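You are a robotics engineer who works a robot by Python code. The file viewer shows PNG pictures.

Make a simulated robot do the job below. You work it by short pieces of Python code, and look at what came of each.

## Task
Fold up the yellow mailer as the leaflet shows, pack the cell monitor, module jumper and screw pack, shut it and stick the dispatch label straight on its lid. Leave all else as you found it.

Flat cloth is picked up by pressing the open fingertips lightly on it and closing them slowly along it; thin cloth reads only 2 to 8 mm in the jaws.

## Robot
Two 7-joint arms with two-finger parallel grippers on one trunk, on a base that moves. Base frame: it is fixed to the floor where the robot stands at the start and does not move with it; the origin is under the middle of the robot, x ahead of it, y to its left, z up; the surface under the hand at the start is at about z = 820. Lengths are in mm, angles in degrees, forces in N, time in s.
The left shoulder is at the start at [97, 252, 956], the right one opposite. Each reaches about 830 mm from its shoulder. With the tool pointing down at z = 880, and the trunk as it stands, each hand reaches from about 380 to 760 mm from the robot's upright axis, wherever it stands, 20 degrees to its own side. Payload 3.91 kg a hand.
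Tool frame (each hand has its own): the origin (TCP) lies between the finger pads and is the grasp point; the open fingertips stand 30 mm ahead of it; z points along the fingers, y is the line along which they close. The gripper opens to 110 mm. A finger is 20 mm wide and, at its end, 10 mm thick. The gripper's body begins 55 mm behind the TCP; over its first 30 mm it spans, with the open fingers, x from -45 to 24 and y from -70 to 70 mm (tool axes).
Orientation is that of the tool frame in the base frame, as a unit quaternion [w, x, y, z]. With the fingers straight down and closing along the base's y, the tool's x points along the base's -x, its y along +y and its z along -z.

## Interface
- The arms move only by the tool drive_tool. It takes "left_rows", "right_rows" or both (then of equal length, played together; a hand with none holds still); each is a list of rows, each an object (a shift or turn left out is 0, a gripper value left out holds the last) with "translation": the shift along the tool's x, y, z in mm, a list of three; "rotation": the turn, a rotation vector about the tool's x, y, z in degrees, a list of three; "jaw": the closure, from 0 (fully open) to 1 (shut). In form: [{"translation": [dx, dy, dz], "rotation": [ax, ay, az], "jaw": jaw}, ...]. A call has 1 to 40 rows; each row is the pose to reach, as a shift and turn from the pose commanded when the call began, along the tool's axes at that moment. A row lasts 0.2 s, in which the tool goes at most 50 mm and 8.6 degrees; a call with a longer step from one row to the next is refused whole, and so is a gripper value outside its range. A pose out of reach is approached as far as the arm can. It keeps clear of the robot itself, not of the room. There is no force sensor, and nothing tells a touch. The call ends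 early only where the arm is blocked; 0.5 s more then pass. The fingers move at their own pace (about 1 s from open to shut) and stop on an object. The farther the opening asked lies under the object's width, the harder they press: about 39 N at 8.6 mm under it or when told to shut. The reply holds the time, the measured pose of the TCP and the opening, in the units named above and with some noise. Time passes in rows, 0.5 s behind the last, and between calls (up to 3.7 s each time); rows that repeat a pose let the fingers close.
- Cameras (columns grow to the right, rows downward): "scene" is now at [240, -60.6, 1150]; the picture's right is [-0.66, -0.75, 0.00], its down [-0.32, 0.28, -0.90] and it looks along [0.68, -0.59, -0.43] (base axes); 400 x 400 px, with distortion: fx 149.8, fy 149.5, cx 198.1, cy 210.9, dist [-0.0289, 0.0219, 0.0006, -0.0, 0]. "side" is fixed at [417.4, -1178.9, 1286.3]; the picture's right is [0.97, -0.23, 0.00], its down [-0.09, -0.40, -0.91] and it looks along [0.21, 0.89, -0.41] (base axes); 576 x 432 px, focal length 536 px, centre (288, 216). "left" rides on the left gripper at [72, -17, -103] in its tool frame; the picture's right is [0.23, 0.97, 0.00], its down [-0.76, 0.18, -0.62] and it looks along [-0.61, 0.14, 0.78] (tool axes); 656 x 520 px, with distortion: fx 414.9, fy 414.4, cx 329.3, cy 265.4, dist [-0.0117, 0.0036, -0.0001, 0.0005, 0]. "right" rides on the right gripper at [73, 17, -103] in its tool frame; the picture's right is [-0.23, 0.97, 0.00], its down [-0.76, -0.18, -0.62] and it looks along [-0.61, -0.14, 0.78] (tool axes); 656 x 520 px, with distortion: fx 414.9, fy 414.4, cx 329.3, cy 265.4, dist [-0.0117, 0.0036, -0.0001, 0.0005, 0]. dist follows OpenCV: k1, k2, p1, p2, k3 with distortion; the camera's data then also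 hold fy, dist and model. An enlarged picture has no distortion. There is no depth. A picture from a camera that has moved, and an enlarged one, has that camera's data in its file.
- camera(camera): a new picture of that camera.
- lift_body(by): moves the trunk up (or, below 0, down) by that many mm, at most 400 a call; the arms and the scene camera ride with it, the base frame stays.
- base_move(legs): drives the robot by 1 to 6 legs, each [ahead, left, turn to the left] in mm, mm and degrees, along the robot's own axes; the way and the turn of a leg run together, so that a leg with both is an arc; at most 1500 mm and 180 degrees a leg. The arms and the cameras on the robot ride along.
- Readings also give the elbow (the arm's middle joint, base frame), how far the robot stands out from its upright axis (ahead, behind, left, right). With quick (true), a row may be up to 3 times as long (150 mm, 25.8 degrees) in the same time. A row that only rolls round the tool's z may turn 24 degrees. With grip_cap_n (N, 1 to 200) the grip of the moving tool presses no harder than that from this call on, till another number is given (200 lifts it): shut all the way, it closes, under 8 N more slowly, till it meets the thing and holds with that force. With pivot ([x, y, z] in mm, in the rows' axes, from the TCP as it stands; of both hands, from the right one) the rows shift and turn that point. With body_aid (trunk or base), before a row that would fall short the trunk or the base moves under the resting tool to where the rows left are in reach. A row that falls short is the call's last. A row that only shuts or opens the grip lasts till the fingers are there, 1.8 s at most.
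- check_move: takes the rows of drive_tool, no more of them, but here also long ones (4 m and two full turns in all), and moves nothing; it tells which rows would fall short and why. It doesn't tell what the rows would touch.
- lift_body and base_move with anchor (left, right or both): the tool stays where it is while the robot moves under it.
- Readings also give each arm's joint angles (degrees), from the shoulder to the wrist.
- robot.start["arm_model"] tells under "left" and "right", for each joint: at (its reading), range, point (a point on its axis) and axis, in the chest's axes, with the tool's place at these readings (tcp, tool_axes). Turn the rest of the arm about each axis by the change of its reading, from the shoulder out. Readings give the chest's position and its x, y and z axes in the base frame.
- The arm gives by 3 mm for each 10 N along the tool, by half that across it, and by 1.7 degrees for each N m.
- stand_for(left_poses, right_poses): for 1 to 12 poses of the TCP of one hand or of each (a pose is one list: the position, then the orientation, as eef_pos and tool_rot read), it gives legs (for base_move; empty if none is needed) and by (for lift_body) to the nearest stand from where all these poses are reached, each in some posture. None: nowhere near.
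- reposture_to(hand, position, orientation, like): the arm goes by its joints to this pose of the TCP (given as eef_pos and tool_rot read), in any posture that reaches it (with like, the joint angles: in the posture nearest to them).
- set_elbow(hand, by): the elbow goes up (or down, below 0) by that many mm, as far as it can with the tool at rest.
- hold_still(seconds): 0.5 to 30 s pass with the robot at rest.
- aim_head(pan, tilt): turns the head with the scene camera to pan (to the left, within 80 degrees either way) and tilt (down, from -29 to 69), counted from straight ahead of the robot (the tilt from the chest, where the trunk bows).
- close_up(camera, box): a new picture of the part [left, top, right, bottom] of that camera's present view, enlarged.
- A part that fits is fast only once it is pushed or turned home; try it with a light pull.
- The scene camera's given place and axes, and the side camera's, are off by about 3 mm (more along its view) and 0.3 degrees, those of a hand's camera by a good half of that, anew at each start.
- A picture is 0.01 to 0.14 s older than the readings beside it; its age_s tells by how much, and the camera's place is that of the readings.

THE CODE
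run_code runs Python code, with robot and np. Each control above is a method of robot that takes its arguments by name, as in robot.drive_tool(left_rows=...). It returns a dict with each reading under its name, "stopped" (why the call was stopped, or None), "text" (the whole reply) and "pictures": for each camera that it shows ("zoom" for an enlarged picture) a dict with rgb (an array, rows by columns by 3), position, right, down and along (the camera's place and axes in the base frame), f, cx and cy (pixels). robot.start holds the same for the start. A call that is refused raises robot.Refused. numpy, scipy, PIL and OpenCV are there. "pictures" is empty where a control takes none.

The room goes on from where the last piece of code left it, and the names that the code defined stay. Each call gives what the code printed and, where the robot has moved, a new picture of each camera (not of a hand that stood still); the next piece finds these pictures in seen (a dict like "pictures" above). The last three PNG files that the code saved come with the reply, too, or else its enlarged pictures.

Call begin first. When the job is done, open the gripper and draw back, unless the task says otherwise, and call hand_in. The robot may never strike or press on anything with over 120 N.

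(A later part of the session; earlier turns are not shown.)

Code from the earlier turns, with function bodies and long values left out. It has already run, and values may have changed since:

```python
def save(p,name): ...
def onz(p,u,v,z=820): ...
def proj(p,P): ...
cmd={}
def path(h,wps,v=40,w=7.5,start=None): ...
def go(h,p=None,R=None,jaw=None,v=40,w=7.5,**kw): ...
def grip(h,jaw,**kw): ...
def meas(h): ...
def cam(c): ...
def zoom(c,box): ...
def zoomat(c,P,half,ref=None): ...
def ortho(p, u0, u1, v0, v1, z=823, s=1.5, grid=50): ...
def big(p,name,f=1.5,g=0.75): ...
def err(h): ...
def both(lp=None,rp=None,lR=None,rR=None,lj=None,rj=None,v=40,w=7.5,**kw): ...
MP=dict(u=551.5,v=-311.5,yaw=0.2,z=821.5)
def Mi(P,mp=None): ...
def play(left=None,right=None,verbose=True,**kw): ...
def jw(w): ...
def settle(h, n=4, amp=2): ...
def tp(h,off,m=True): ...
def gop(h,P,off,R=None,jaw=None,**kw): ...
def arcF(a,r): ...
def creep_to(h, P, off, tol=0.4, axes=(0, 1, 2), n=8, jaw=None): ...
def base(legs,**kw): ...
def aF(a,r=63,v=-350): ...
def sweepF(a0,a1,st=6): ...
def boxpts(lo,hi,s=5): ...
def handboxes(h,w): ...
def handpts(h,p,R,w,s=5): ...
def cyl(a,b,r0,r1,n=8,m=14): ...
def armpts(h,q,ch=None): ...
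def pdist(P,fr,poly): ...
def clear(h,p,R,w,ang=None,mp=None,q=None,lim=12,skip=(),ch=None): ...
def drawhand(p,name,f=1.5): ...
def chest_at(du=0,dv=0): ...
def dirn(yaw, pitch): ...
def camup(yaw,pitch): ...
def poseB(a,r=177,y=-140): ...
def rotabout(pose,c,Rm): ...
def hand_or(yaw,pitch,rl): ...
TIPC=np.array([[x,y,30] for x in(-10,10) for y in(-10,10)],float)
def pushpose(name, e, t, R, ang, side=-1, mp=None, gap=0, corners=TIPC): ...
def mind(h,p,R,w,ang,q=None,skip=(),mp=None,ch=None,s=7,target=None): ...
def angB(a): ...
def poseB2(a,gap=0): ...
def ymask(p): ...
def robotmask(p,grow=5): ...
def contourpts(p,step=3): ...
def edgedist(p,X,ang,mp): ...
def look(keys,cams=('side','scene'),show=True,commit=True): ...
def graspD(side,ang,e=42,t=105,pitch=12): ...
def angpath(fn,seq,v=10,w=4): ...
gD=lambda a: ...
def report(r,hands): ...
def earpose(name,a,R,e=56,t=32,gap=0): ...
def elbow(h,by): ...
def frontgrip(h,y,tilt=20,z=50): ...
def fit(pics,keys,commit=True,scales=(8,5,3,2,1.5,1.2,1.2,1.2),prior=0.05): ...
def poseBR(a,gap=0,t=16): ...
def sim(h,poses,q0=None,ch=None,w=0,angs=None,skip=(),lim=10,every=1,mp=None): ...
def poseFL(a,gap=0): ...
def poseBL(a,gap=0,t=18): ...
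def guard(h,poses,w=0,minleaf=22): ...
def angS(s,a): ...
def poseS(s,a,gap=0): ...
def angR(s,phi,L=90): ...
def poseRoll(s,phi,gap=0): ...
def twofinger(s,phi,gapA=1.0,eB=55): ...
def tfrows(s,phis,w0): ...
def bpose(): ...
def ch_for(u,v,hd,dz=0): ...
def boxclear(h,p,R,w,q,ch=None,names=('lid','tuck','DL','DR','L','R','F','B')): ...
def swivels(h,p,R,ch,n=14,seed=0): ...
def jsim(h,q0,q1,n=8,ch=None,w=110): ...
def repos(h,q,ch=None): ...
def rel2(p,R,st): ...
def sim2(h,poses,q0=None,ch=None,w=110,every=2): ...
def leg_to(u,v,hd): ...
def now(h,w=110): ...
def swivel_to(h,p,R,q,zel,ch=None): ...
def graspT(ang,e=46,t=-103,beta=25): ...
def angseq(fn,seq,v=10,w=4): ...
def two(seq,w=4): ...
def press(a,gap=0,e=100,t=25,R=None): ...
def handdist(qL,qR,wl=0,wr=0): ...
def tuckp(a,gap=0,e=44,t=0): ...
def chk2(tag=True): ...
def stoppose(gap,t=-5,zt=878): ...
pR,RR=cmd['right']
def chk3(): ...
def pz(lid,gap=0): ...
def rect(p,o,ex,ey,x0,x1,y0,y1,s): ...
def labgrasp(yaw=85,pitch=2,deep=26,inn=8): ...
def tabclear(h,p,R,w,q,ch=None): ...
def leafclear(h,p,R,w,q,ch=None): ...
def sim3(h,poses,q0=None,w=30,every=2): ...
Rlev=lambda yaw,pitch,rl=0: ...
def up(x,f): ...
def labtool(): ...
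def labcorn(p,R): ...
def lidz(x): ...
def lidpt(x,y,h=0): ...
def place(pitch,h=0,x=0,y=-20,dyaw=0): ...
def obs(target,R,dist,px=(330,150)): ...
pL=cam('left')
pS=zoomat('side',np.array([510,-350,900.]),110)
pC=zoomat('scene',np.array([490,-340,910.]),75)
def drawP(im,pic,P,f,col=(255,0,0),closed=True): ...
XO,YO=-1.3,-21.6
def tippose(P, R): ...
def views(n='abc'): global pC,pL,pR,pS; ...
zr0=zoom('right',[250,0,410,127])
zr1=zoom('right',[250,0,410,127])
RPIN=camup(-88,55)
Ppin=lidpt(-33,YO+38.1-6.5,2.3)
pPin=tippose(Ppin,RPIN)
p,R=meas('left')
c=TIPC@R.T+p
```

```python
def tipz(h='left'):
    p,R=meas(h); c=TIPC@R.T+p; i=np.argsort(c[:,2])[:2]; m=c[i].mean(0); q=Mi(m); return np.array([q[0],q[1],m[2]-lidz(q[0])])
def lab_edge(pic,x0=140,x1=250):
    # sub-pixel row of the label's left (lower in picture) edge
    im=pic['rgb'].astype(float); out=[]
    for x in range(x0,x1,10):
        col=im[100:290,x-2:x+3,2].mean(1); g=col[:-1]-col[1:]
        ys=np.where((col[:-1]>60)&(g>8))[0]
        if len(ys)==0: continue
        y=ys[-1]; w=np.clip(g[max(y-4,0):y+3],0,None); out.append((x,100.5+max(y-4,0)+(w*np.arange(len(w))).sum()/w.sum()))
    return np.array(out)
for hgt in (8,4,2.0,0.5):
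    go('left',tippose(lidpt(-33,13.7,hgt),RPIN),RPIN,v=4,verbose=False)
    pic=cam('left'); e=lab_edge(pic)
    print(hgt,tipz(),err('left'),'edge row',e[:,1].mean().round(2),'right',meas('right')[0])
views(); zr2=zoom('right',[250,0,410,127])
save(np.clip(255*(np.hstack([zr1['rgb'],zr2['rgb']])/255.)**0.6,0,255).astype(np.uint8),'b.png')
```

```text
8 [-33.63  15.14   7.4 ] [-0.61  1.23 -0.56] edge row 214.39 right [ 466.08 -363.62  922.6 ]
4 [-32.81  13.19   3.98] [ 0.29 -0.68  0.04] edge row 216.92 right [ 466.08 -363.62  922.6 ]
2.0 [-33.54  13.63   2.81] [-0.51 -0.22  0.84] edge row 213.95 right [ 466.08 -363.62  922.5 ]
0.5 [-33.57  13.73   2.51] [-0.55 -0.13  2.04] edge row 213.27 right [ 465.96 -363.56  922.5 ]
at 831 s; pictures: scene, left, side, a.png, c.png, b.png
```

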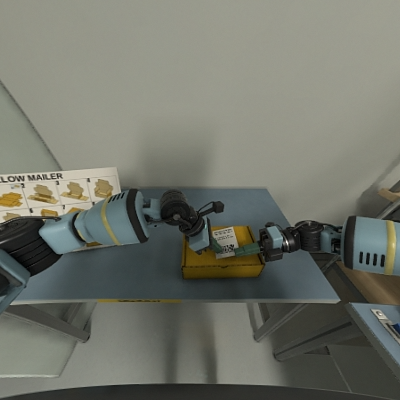

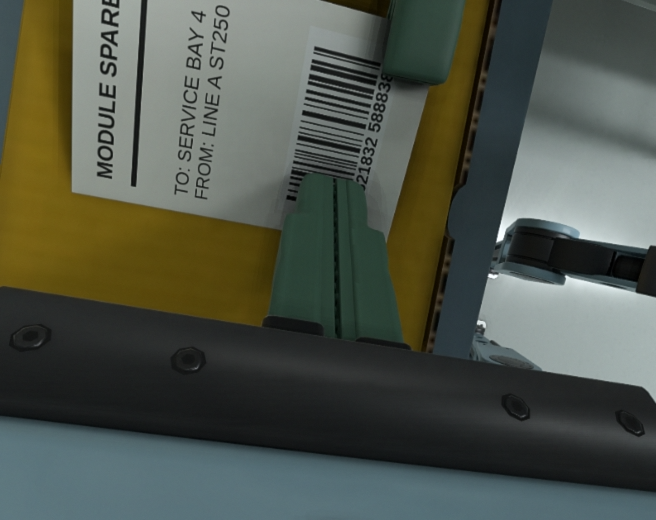

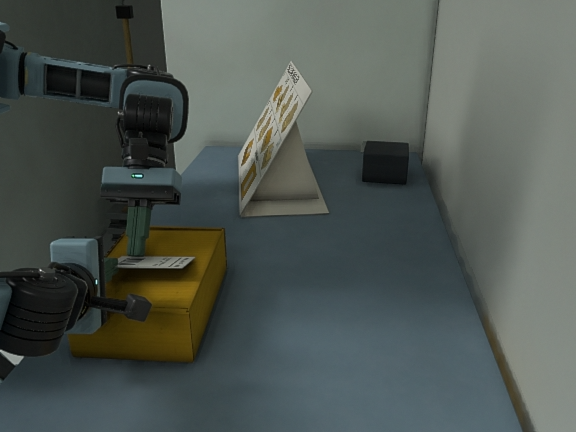

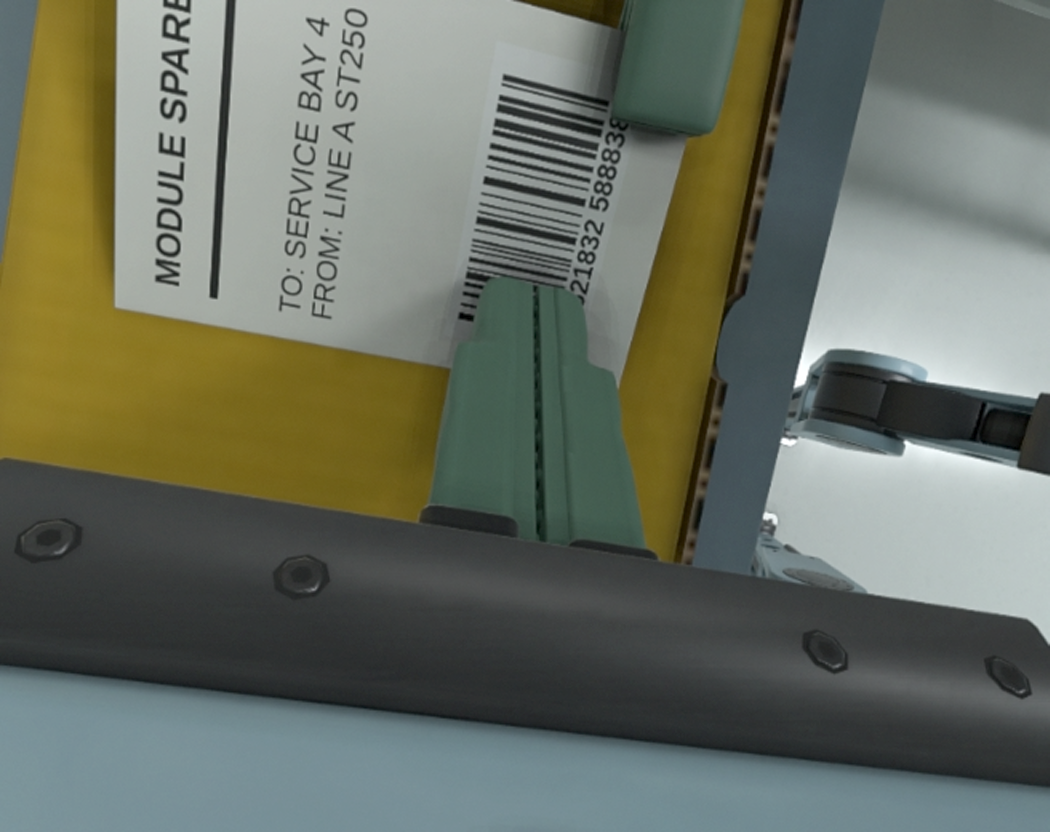

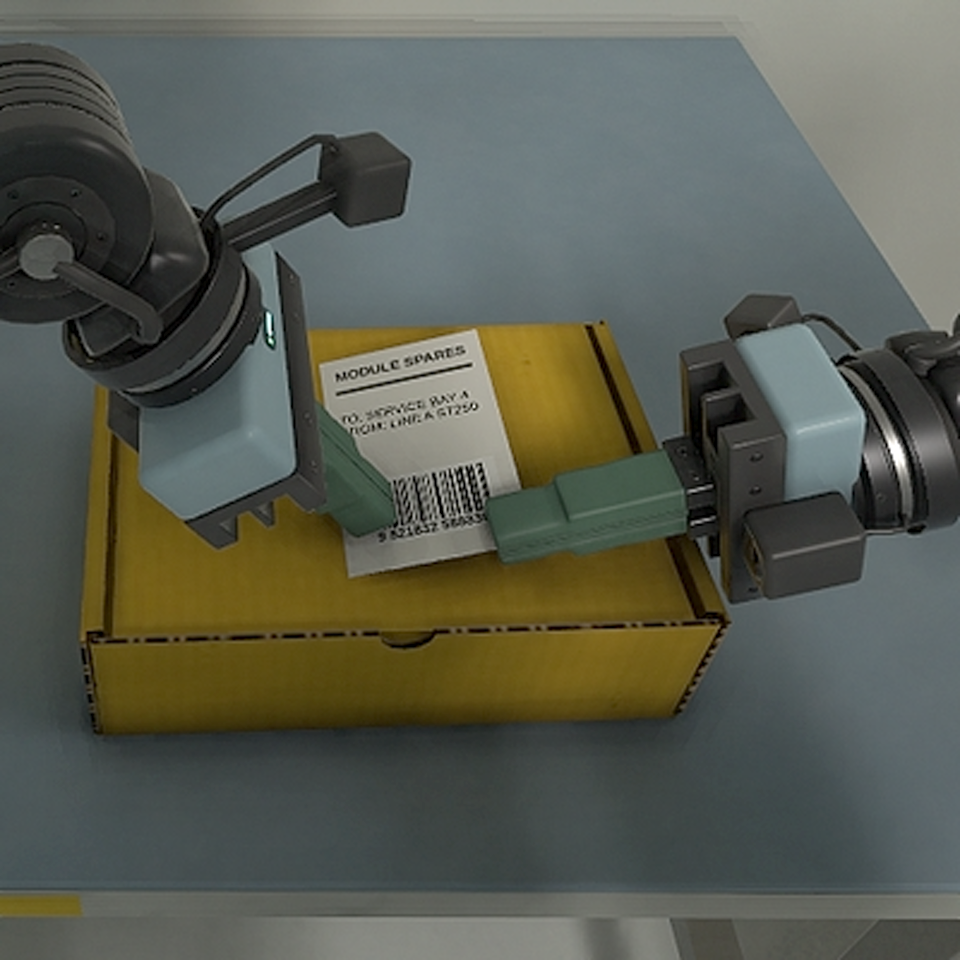

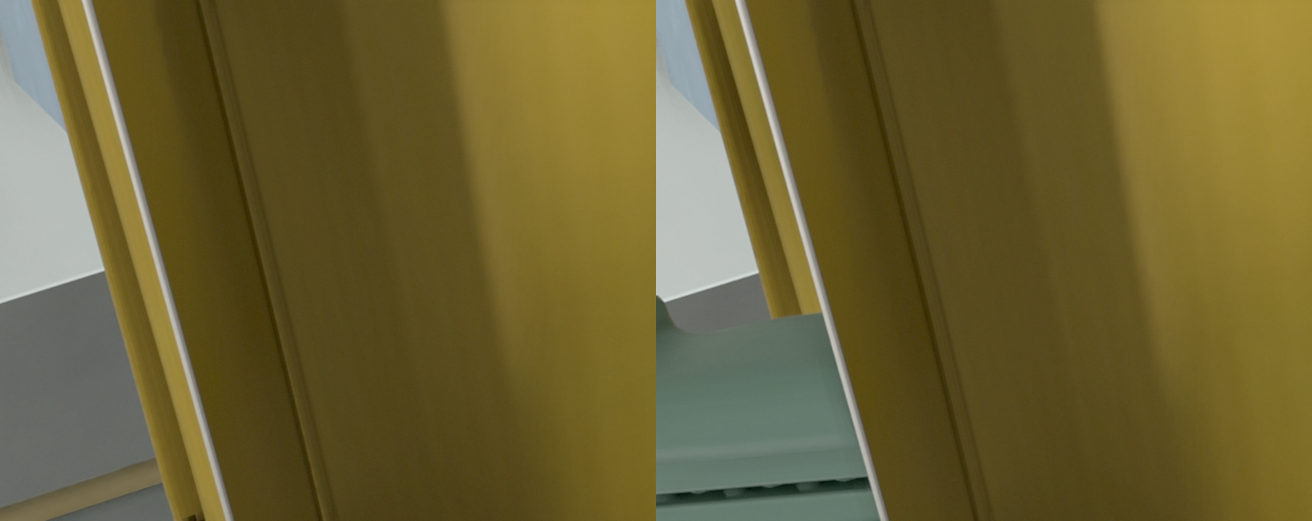

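```python
grip('right',jw(8))
print(tipz(),err('left'))
views()
```

```text
right pos [ 465.8 -363.6  922.2] err [ 0.9  1.  -1.5] ang 0.1 w 8.2 j [ 117   54 -116  102   -3   43  -21] el [ 273 -734 1114]
[-32.81  15.33   1.09] [0.15 1.5  0.64]
at 832 s; pictures: scene, right, side, a.png, b.png, c.png
```

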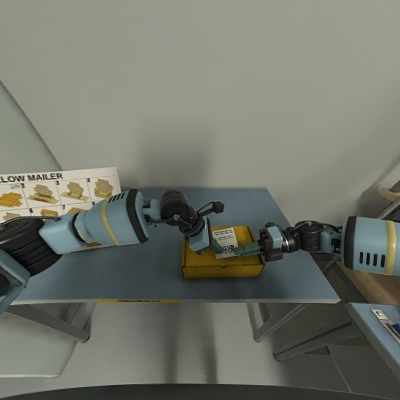

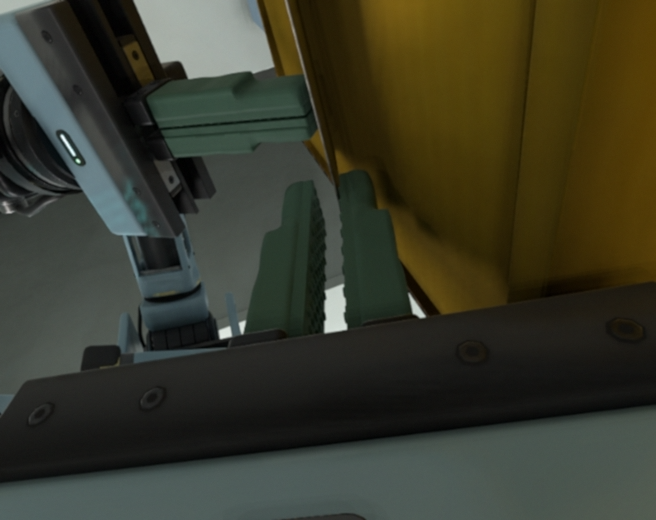

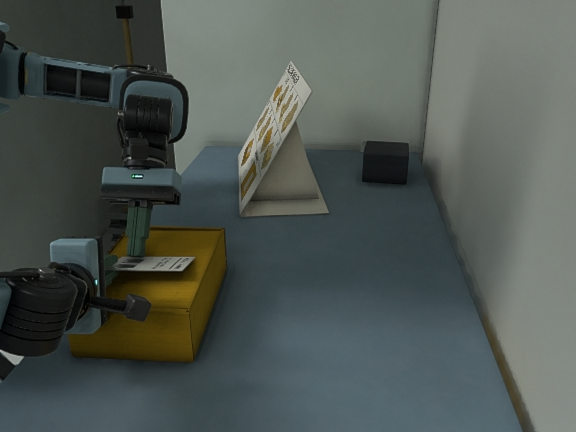

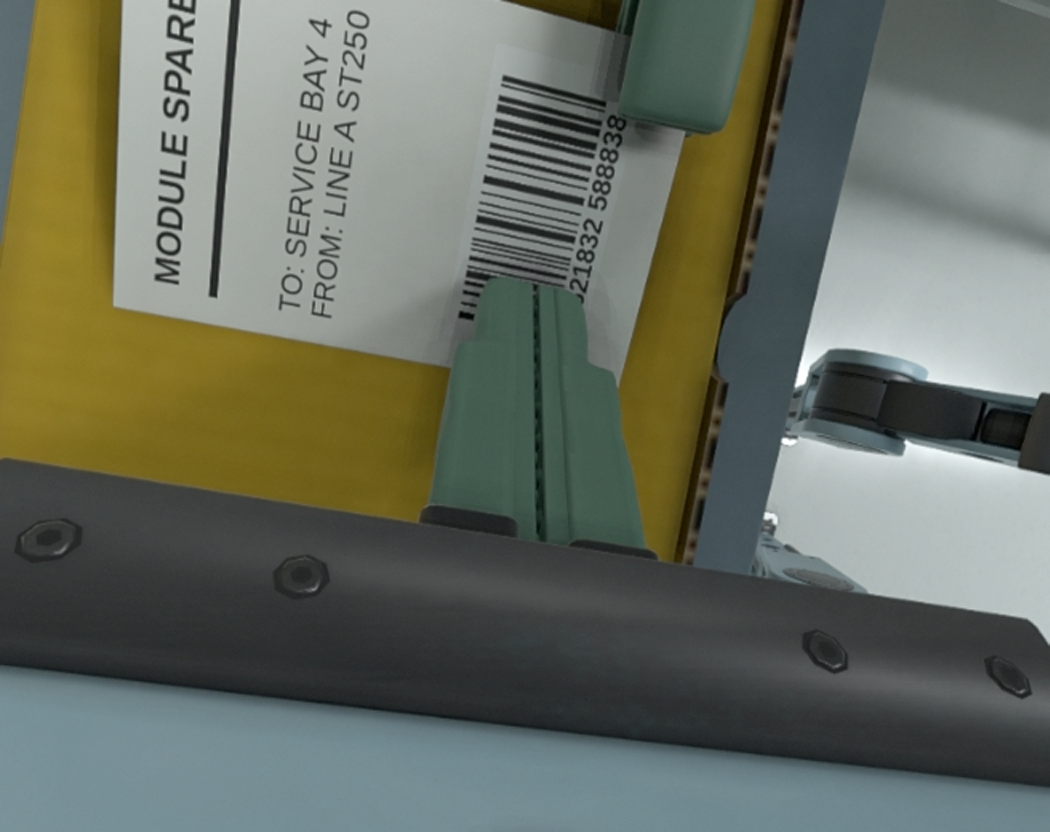

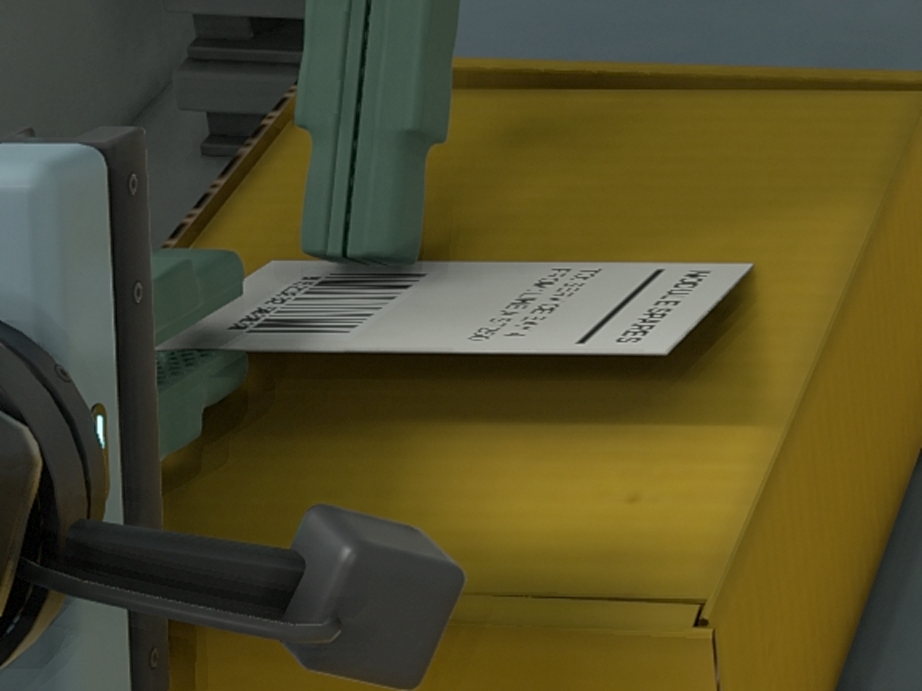

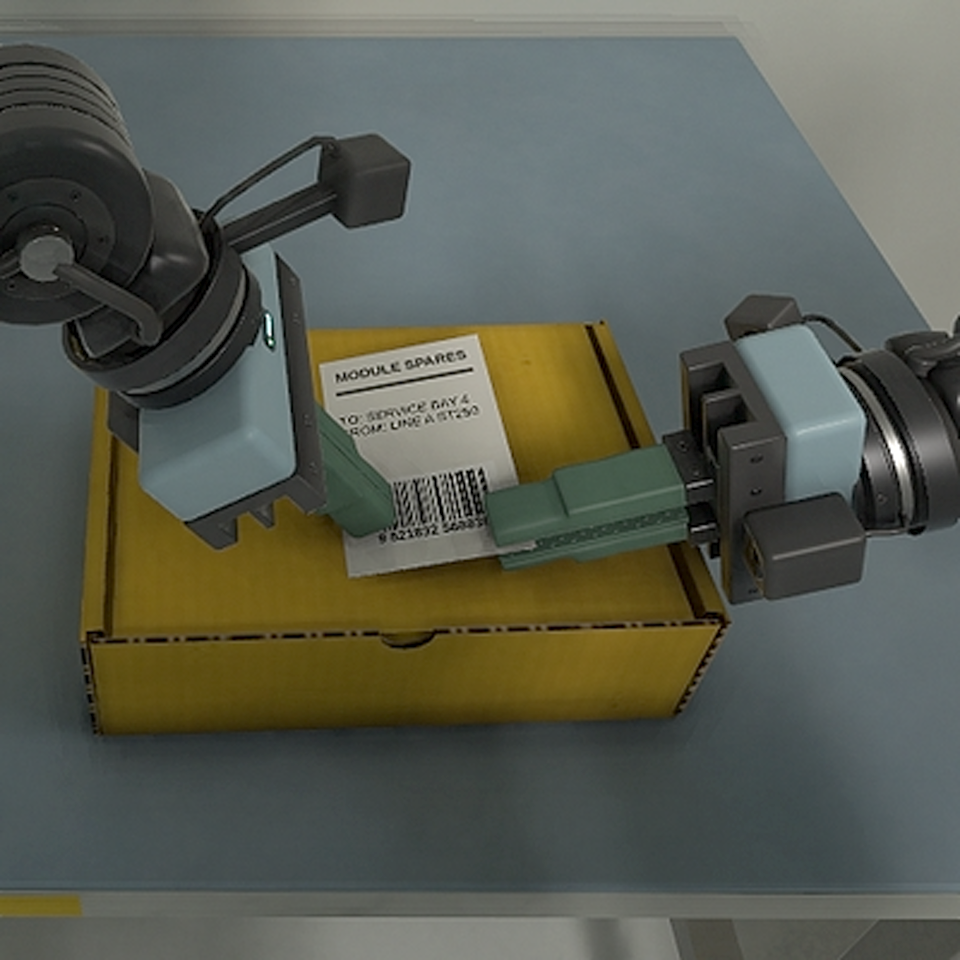

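```python
dy=dirn(MP['yaw']+90,0)
both(lp=cmd['left'][0]+[0,0,-0.6],rp=cmd['right'][0]-9*dy,v=1.5)
pic=cam('left'); print(lab_edge(pic).T, tipz())
e0=lab_edge(pL); e1=lab_edge(pic); print((e1-e0)[:,1])
big(pic,'a.png',1.6)
```

```text
left pos [ 480.4 -272.2  928.4] err [0.3 1.9 0.9] ang 0.3 w 0.2 j [105  22 -83  99 -92  61 -15] el [ 369  121 1064]
right pos [ 464.5 -372.4  921.7] err [-0.7  1.2 -2. ] ang 0.2 w 8.2 j [ 118   56 -116  101   -4   45  -21] el [ 269 -736 1117]
[[140.   150.   160.   170.   180.   190.   200.   210.   220.   230.   240.  ]
 [202.75 204.5  206.41 208.18 210.02 211.79 213.47 215.43 217.17 219.08 220.86]] [-32.62  15.7    0.79]
[-1.13 -1.29 -1.06 -1.09 -1.12 -1.09 -1.13 -1.01 -1.08 -1.12 -1.06]
at 834 s; pictures: scene, right, side, a.png
```

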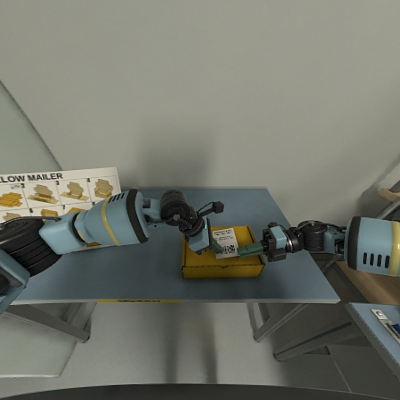

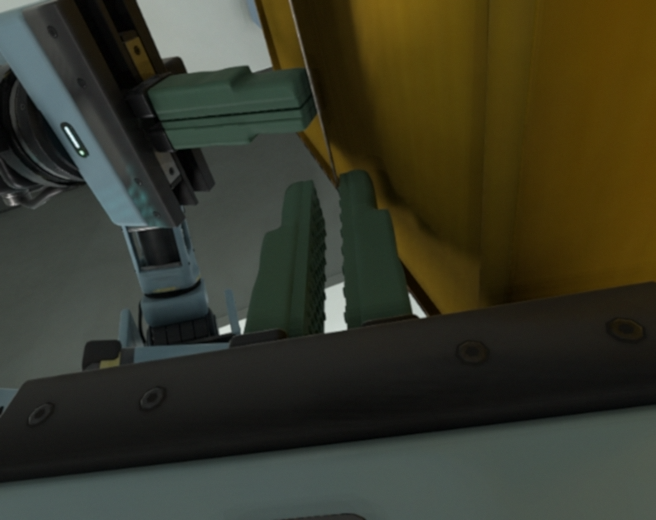

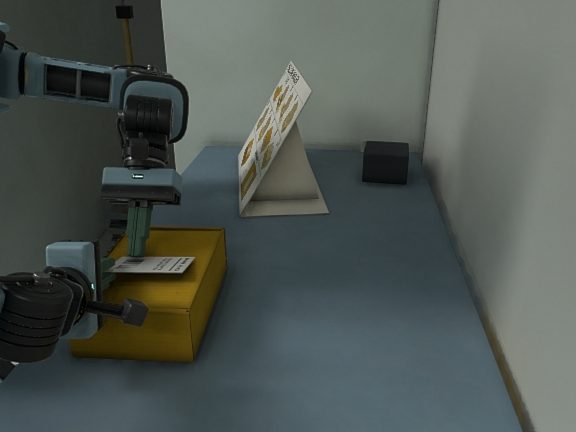

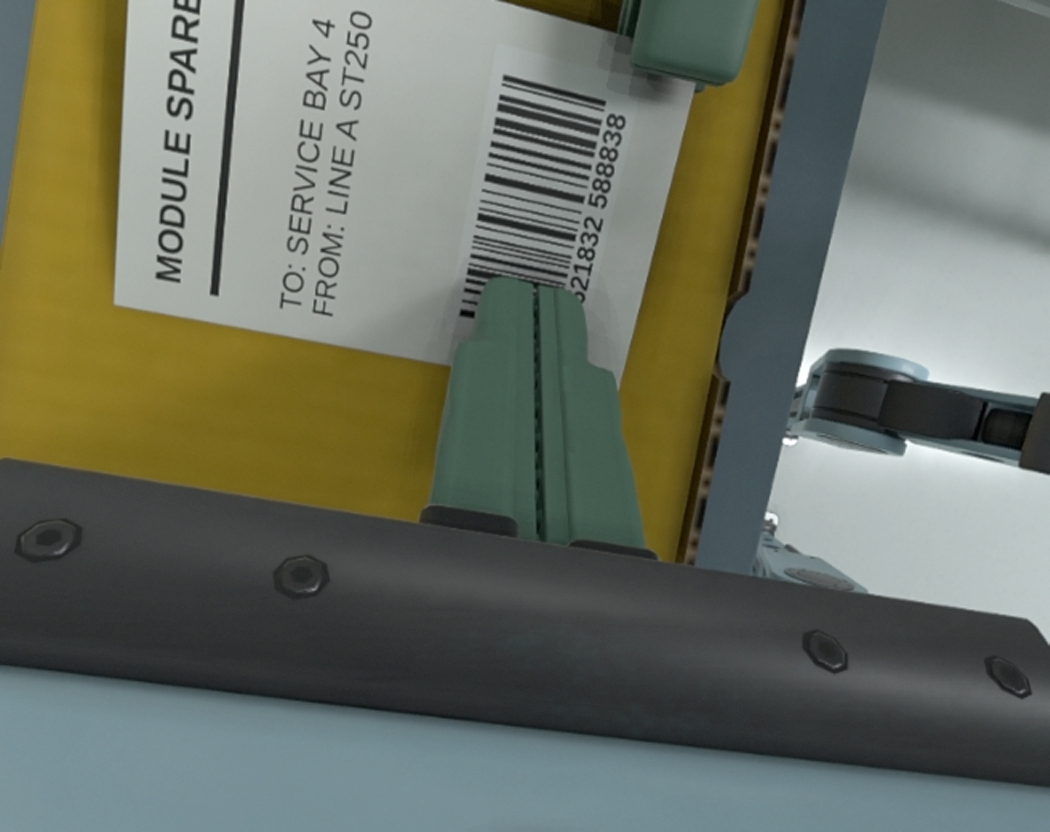

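```python
both(lp=cmd['left'][0]+[0,0,-1.3],rp=cmd['right'][0]-18*dy+[0,0,0.5],v=1.5)
print(tipz())
views()
```

```text
left pos [ 480.4 -274.   927.1] err [0.2 0.  0.9] ang 0.3 w 0.2 j [105  22 -83  99 -92  61 -15] el [ 369  121 1064]
right pos [ 467.3 -391.7  924.1] err [ 1.3 -0.1 -0.1] ang 0.1 w 8.2 j [ 118   57 -116  100   -4   48  -21] el [ 263 -743 1117]
[-32.78  13.89  -0.51]
at 837 s; pictures: scene, right, side, a.png, b.png, c.png
```

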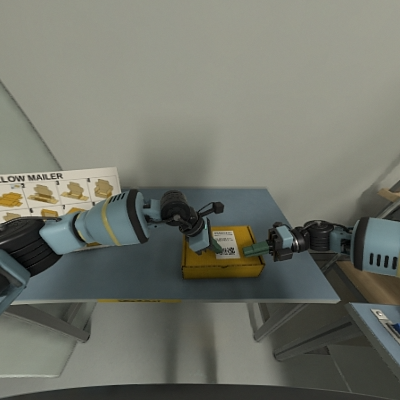

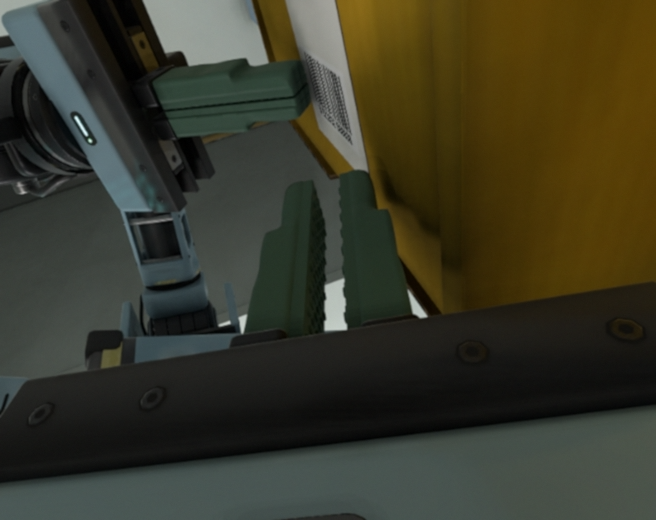

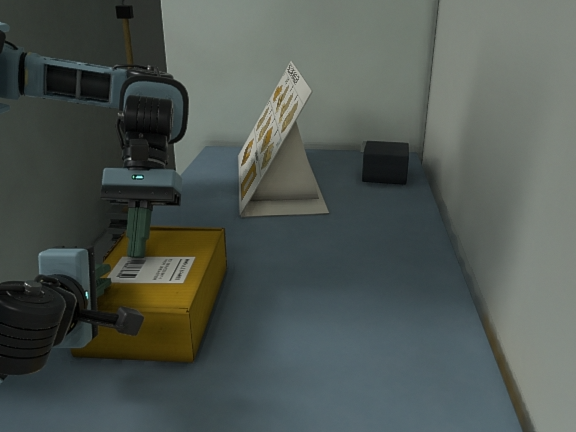

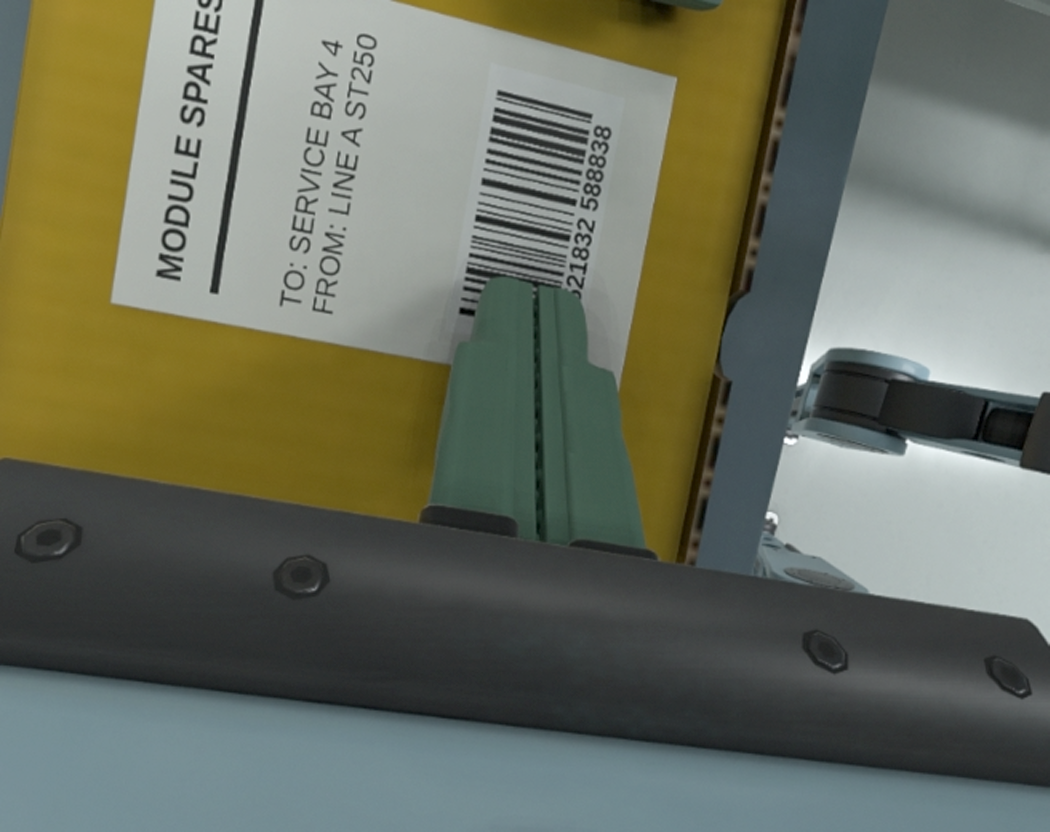

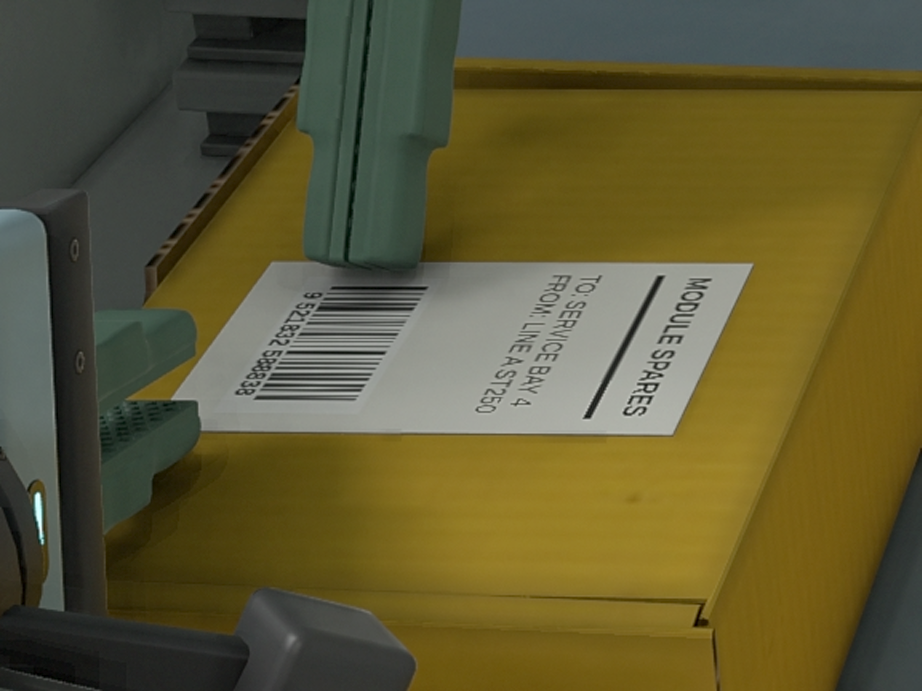

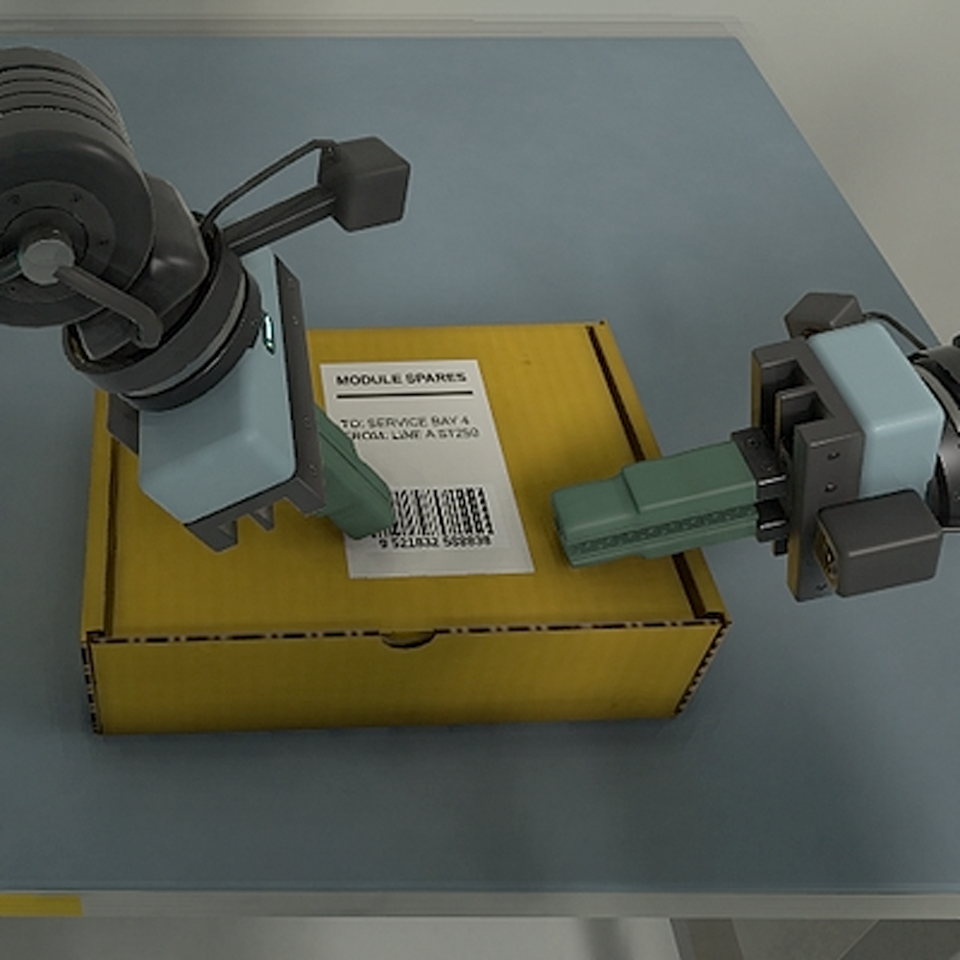

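```python
p0=cmd['right'][0]
play(right=path('right',[(p0-15*dy+[0,0,25],None),(np.array([460,-500,1010.]),Rlev(85,20))],v=20))
go('left',cmd['left'][0]+[0,0,10],v=4)
RL=camup(-70,45); pLo=obs(lidpt(0,0),RL,370)
play(left=path('left',[(cmd['left'][0]+[0,10,40],None),(pLo,RL)],v=25))
grip('left',0.0)
pL=cam('left'); pS=zoomat('side',lidpt(0,0),100); pC=zoomat('scene',lidpt(-10,0),55)
big(pL,'a.png',1.6); big(pS,'b.png',1.6); big(pC,'c.png',2.4)
```

```text
right pos [ 462.5 -500.8 1009.6] err [ 2.5 -0.8 -0.4] ang 0.2 w 8.2 j [ 135   76 -120  105  -14   55   -3] el [ 167 -791 1143]
left pos [ 480.  -275.2  934.4] err [-0.1 -1.1 -1.8] ang 0.4 w 0.2 j [106  22 -82  99 -92  62 -14] el [ 373  120 1067]
left pos [ 488.3 -179.8 1117.3] err [-0.4 -0.4  2. ] ang 0.1 w 0.2 j [118  39 -68 111 -85  66   4] el [ 335  213 1144]
left pos [ 488.4 -180.  1117.5] err [-0.4 -0.6  2.2] ang 0.1 w 109.8 j [118  39 -68 111 -85  66   4] el [ 335  213 1144]
at 843 s; pictures: scene, right, left, side, a.png, b.png, c.png
```

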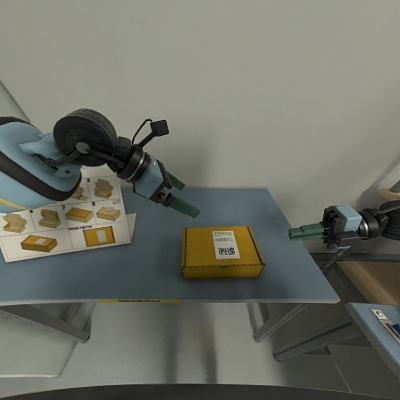

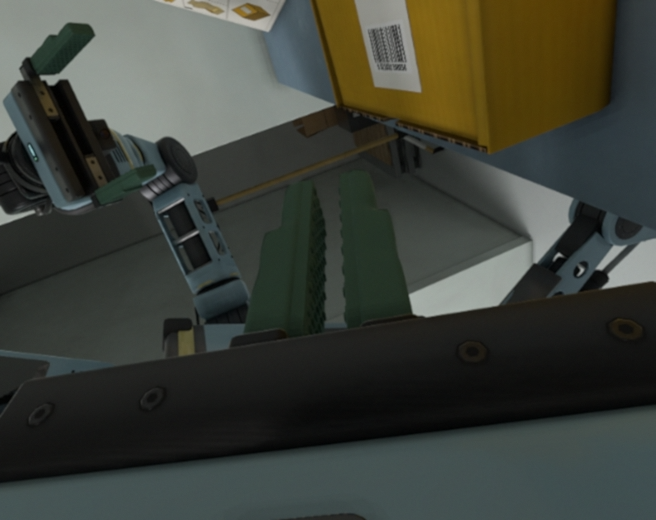

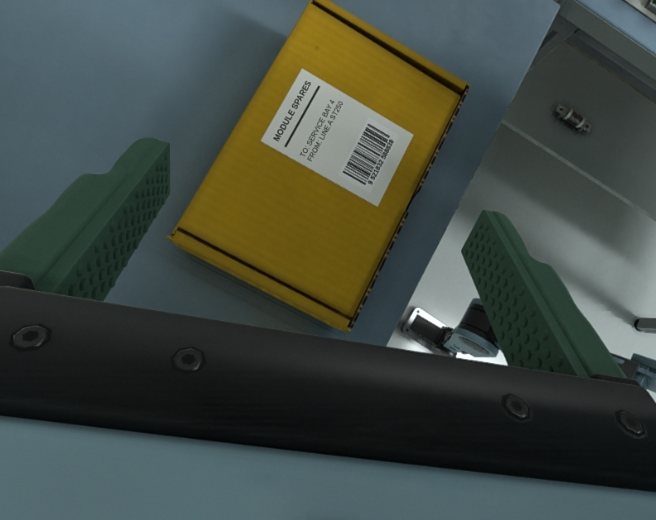

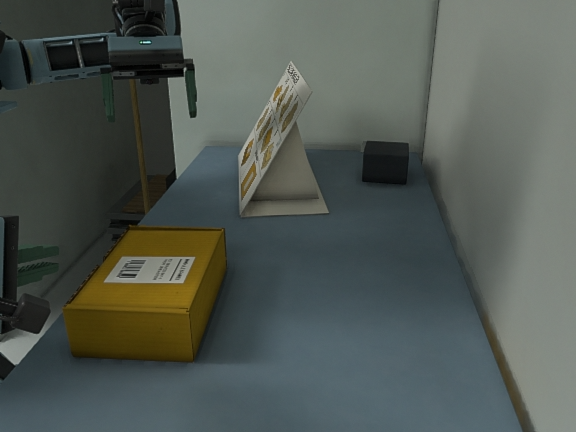

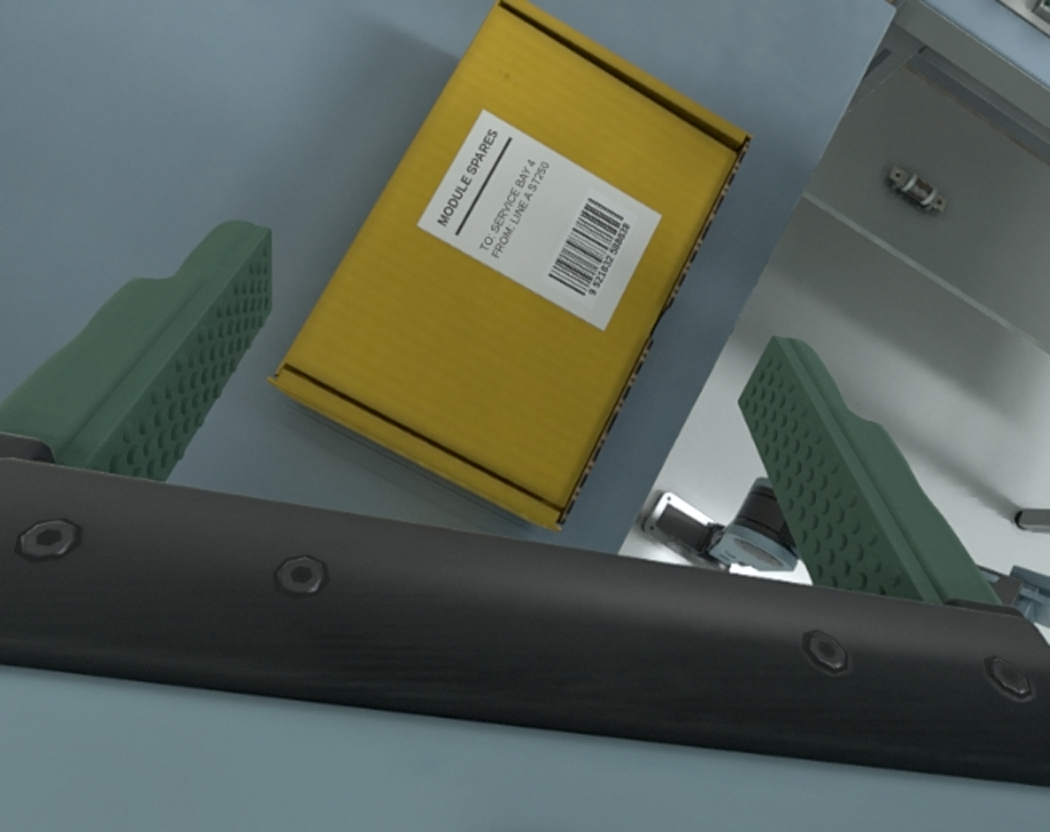

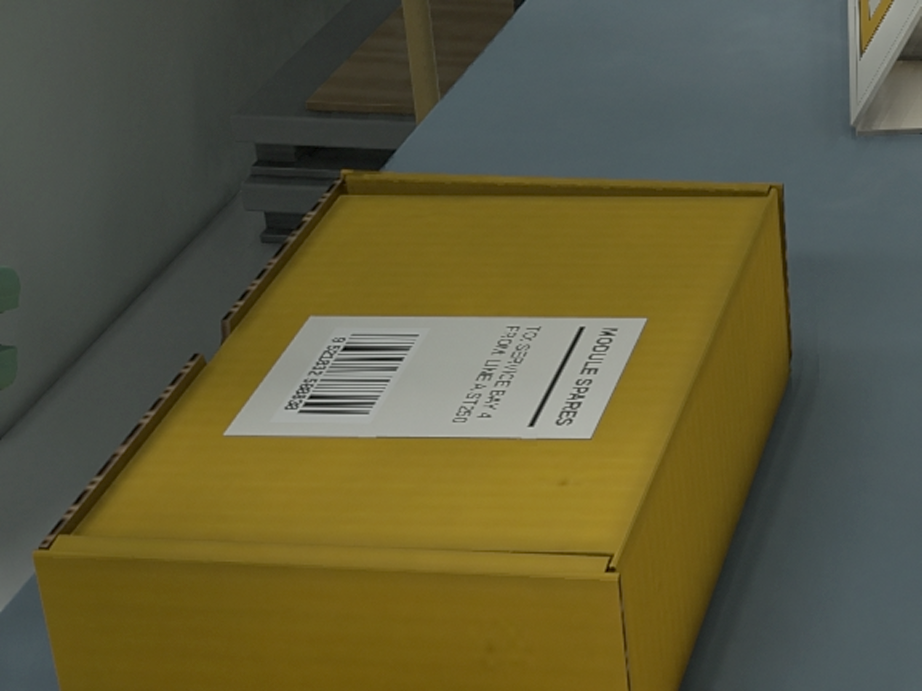

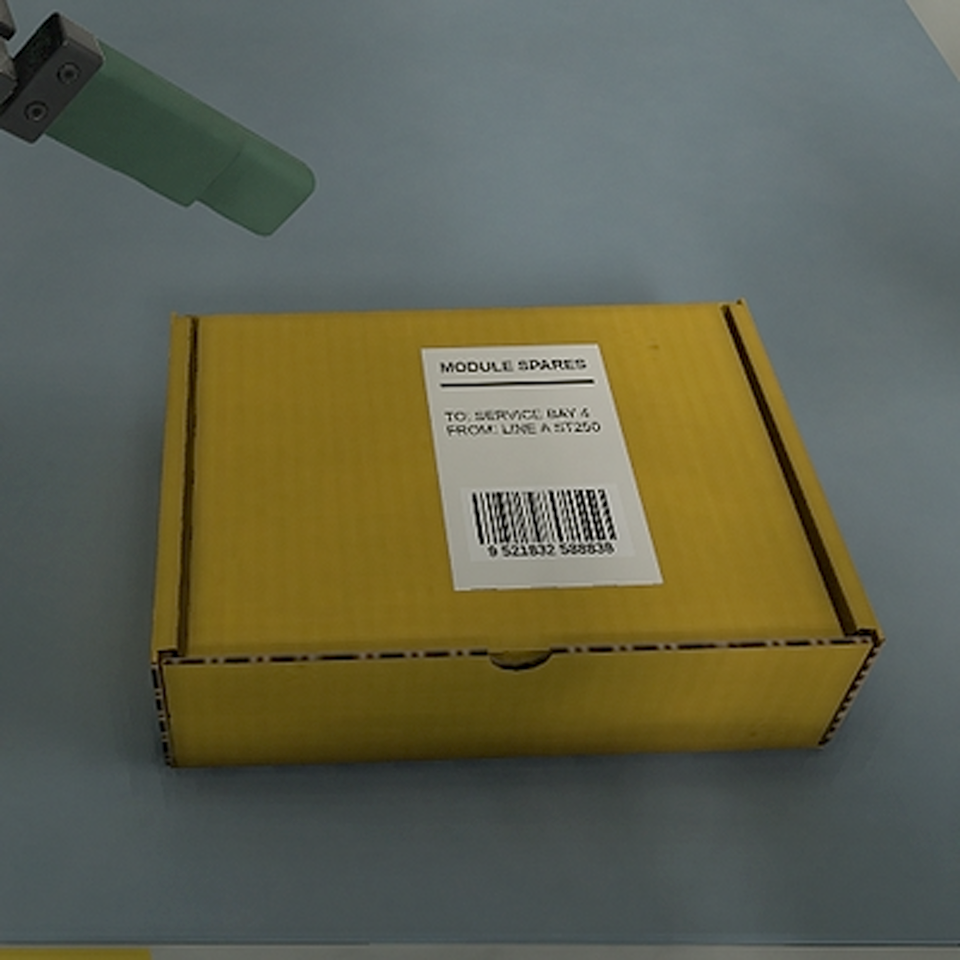

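```python
L_={'FL':(603,330),'FR':(661,216),'BL':(417,224),'BR':(483,110),'bBL':(268,380),'bFL':(560,529),'bFR':(752,138)}
C_={'FL':(455,591),'FR':(663,583),'BL':(420.5,349),'BR':(597,344),'bBL':(172,314),'bBR':(744,299),'bFR':(885,640),'bFL':(150,654)}
S_={'FL':(309,316),'FR':(223,435),'BL':(647,318),'BR':(591,439),'bBL':(783,185),'bBR':(620,574),'bFL':(341,170),'bFR':(34,551)}
for nm,pp,D,f in (('left',pL,L_,1.6),('scene',pC,C_,2.4),('side',pS,S_,1.6)):
    Q={k:Mi(onz(pp,*up(D[k],f),900 if k[0]=='b' else lidz(-57 if k[0]=='F' else 57)+0.6))[:2] for k in D}
    c=np.mean([Q[k] for k in ('FL','FR','BL','BR')],0); a=(Q['BL']-Q['FL'])+(Q['BR']-Q['FR'])
    bc=(Q['bBL']+Q['bFR'])/2; ba=Q['bBL']-Q['bFL']; bb=Q['bFL']-Q['bFR']
    print(nm,'label centre',c,'box centre',bc,'rel',c-bc,'label ang %.2f'%np.degrees(np.arctan2(a[1],a[0])),'box ang %.2f %.2f'%(np.degrees(np.arctan2(ba[1],ba[0])),np.degrees(np.arctan2(bb[1],bb[0]))-90))
save(ortho(pL,410,620,-440,-150,z=898,s=3.5,grid=0),'a.png')
```

```text
left label centre [ -1.69 -15.62] box centre [-2.57  3.53] rel [  0.88 -19.15] label ang -0.04 box ang 0.43 0.03
scene label centre [ -0.56 -20.79] box centre [-1.59 -2.57] rel [  1.03 -18.22] label ang 0.06 box ang -0.46 -0.86
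side label centre [  0.48 -20.81] box centre [ 0.47 -2.92] rel [  0.02 -17.89] label ang 0.89 box ang -0.37 0.20
at 843 s; pictures: a.png
```

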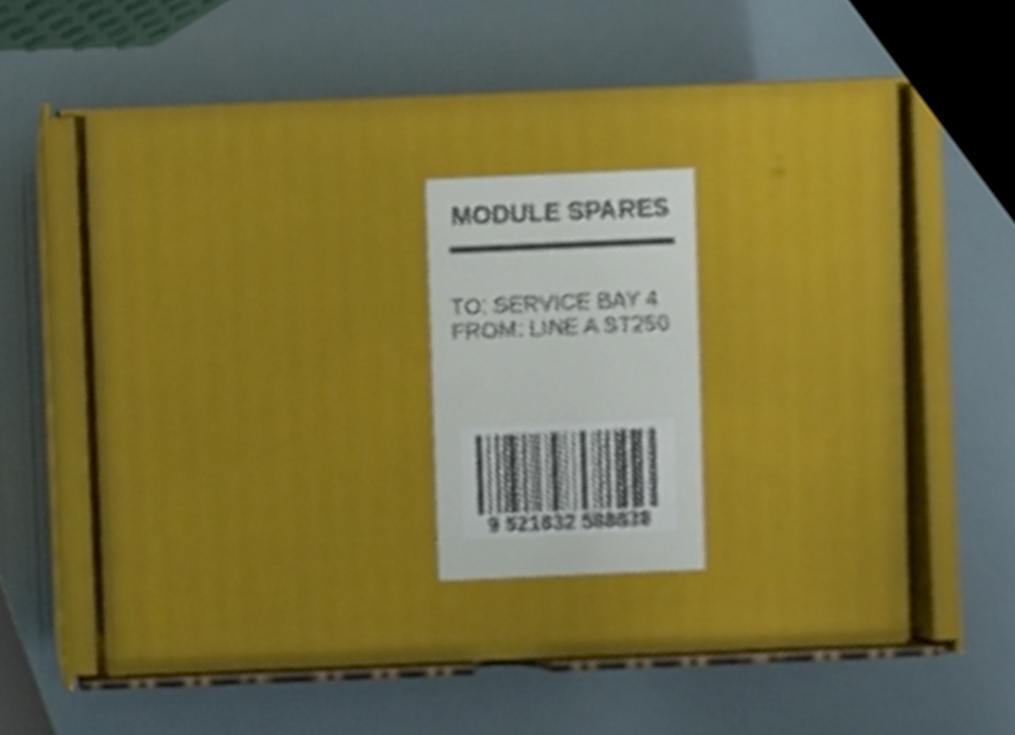

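```python
grip('left',1.0)
RQ=camup(-85,62)
cx,cy=-0.5,-17.5
pts_=[(0,0),(-42,27),(-42,-27),(0,-27),(42,-27),(42,27),(0,27),(-42,0),(42,0)]
allp=[]
for dx,dy_ in pts_: allp+= [(tippose(lidpt(cx+dx,cy+dy_,8),RQ),RQ),(tippose(lidpt(cx+dx,cy+dy_,0),RQ),RQ)]
qL=sim('left',path('left',[(allp[0][0]+[0,0,30],RQ)]+allp),w=0,every=4,lim=-5)
play(left=path('left',[(allp[0][0]+[0,0,30],RQ),allp[0]],v=25))
settle('left')
ref=zoomat('side',lidpt(-60,-60),45)
go('left',tippose(lidpt(cx,cy,2),RQ),RQ,v=3,verbose=False); print(tipz())
go('left',tippose(lidpt(cx,cy,-2.7),RQ),RQ,v=1.5,verbose=False); print(tipz(),err('left'))
robot.hold_still(seconds=1.0)
pr_=zoomat('side',lidpt(-60,-60),45)
save(np.clip(255*(np.hstack([ref['rgb'],pr_['rgb']])/255.)**0.7,0,255).astype(np.uint8),'a.png')
```

```text
left pos [ 488.4 -180.  1117.5] err [-0.4 -0.6  2.2] ang 0.1 w 0.0 j [118  39 -68 111 -85  66   4] el [ 335  213 1144]
0 [ 494. -205. 1086.] e0 [116  34 -71 108 -86  66   1] el [ 349  189 1133] [] (247, 'fore')
4 [ 514. -308.  967.] e0 [112  11 -82  85 -90  69 -13] el [ 388   65 1103] [] (220, 'fore')
8 [ 471. -282.  936.] e0 [110  18 -85  99 -94  66  -6] el [ 380  103 1087] [] (216, 'fore')
12 [ 473. -336.  928.] e0 [109   9 -86  91 -96  65  -4] el [ 388   51 1084] [] (223, 'elbow')
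16 [ 536. -334.  934.] e0 [110   6 -84  75 -91  67 -18] el [ 389   30 1087] [] (216, 'fore')
20 [ 555. -279.  938.] e0 [110  13 -82  78 -88  68 -23] el [ 386   72 1087] [] (187, 'fore')
24 [ 513. -281.  929.] e0 [109  16 -84  89 -92  66 -14] el [ 382   91 1082] [] (198, 'fore')
28 [ 500. -308.  932.] e0 [109  12 -85  89 -93  66 -11] el [ 386   70 1085] [] (212, 'fore')
31 [ 556. -306.  930.] e0 [109   8 -83  74 -89  67 -23] el [ 388   47 1085] [] (197, 'fore')
left pos [ 513.2 -307.5  936.3] err [-0.5  0.3 -0.9] ang 0.2 w 0.0 j [109  12 -84  85 -92  67 -14] el [ 386   64 1088]
left bias [-0.83  0.39  0.08] [-0.12 -0.06 -0.14]
[  0.39 -17.94   3.3 ]
[  0.96 -18.17   0.5 ] [ 1.51 -0.58  3.23]
at 855 s; pictures: scene, left, side, a.png
```

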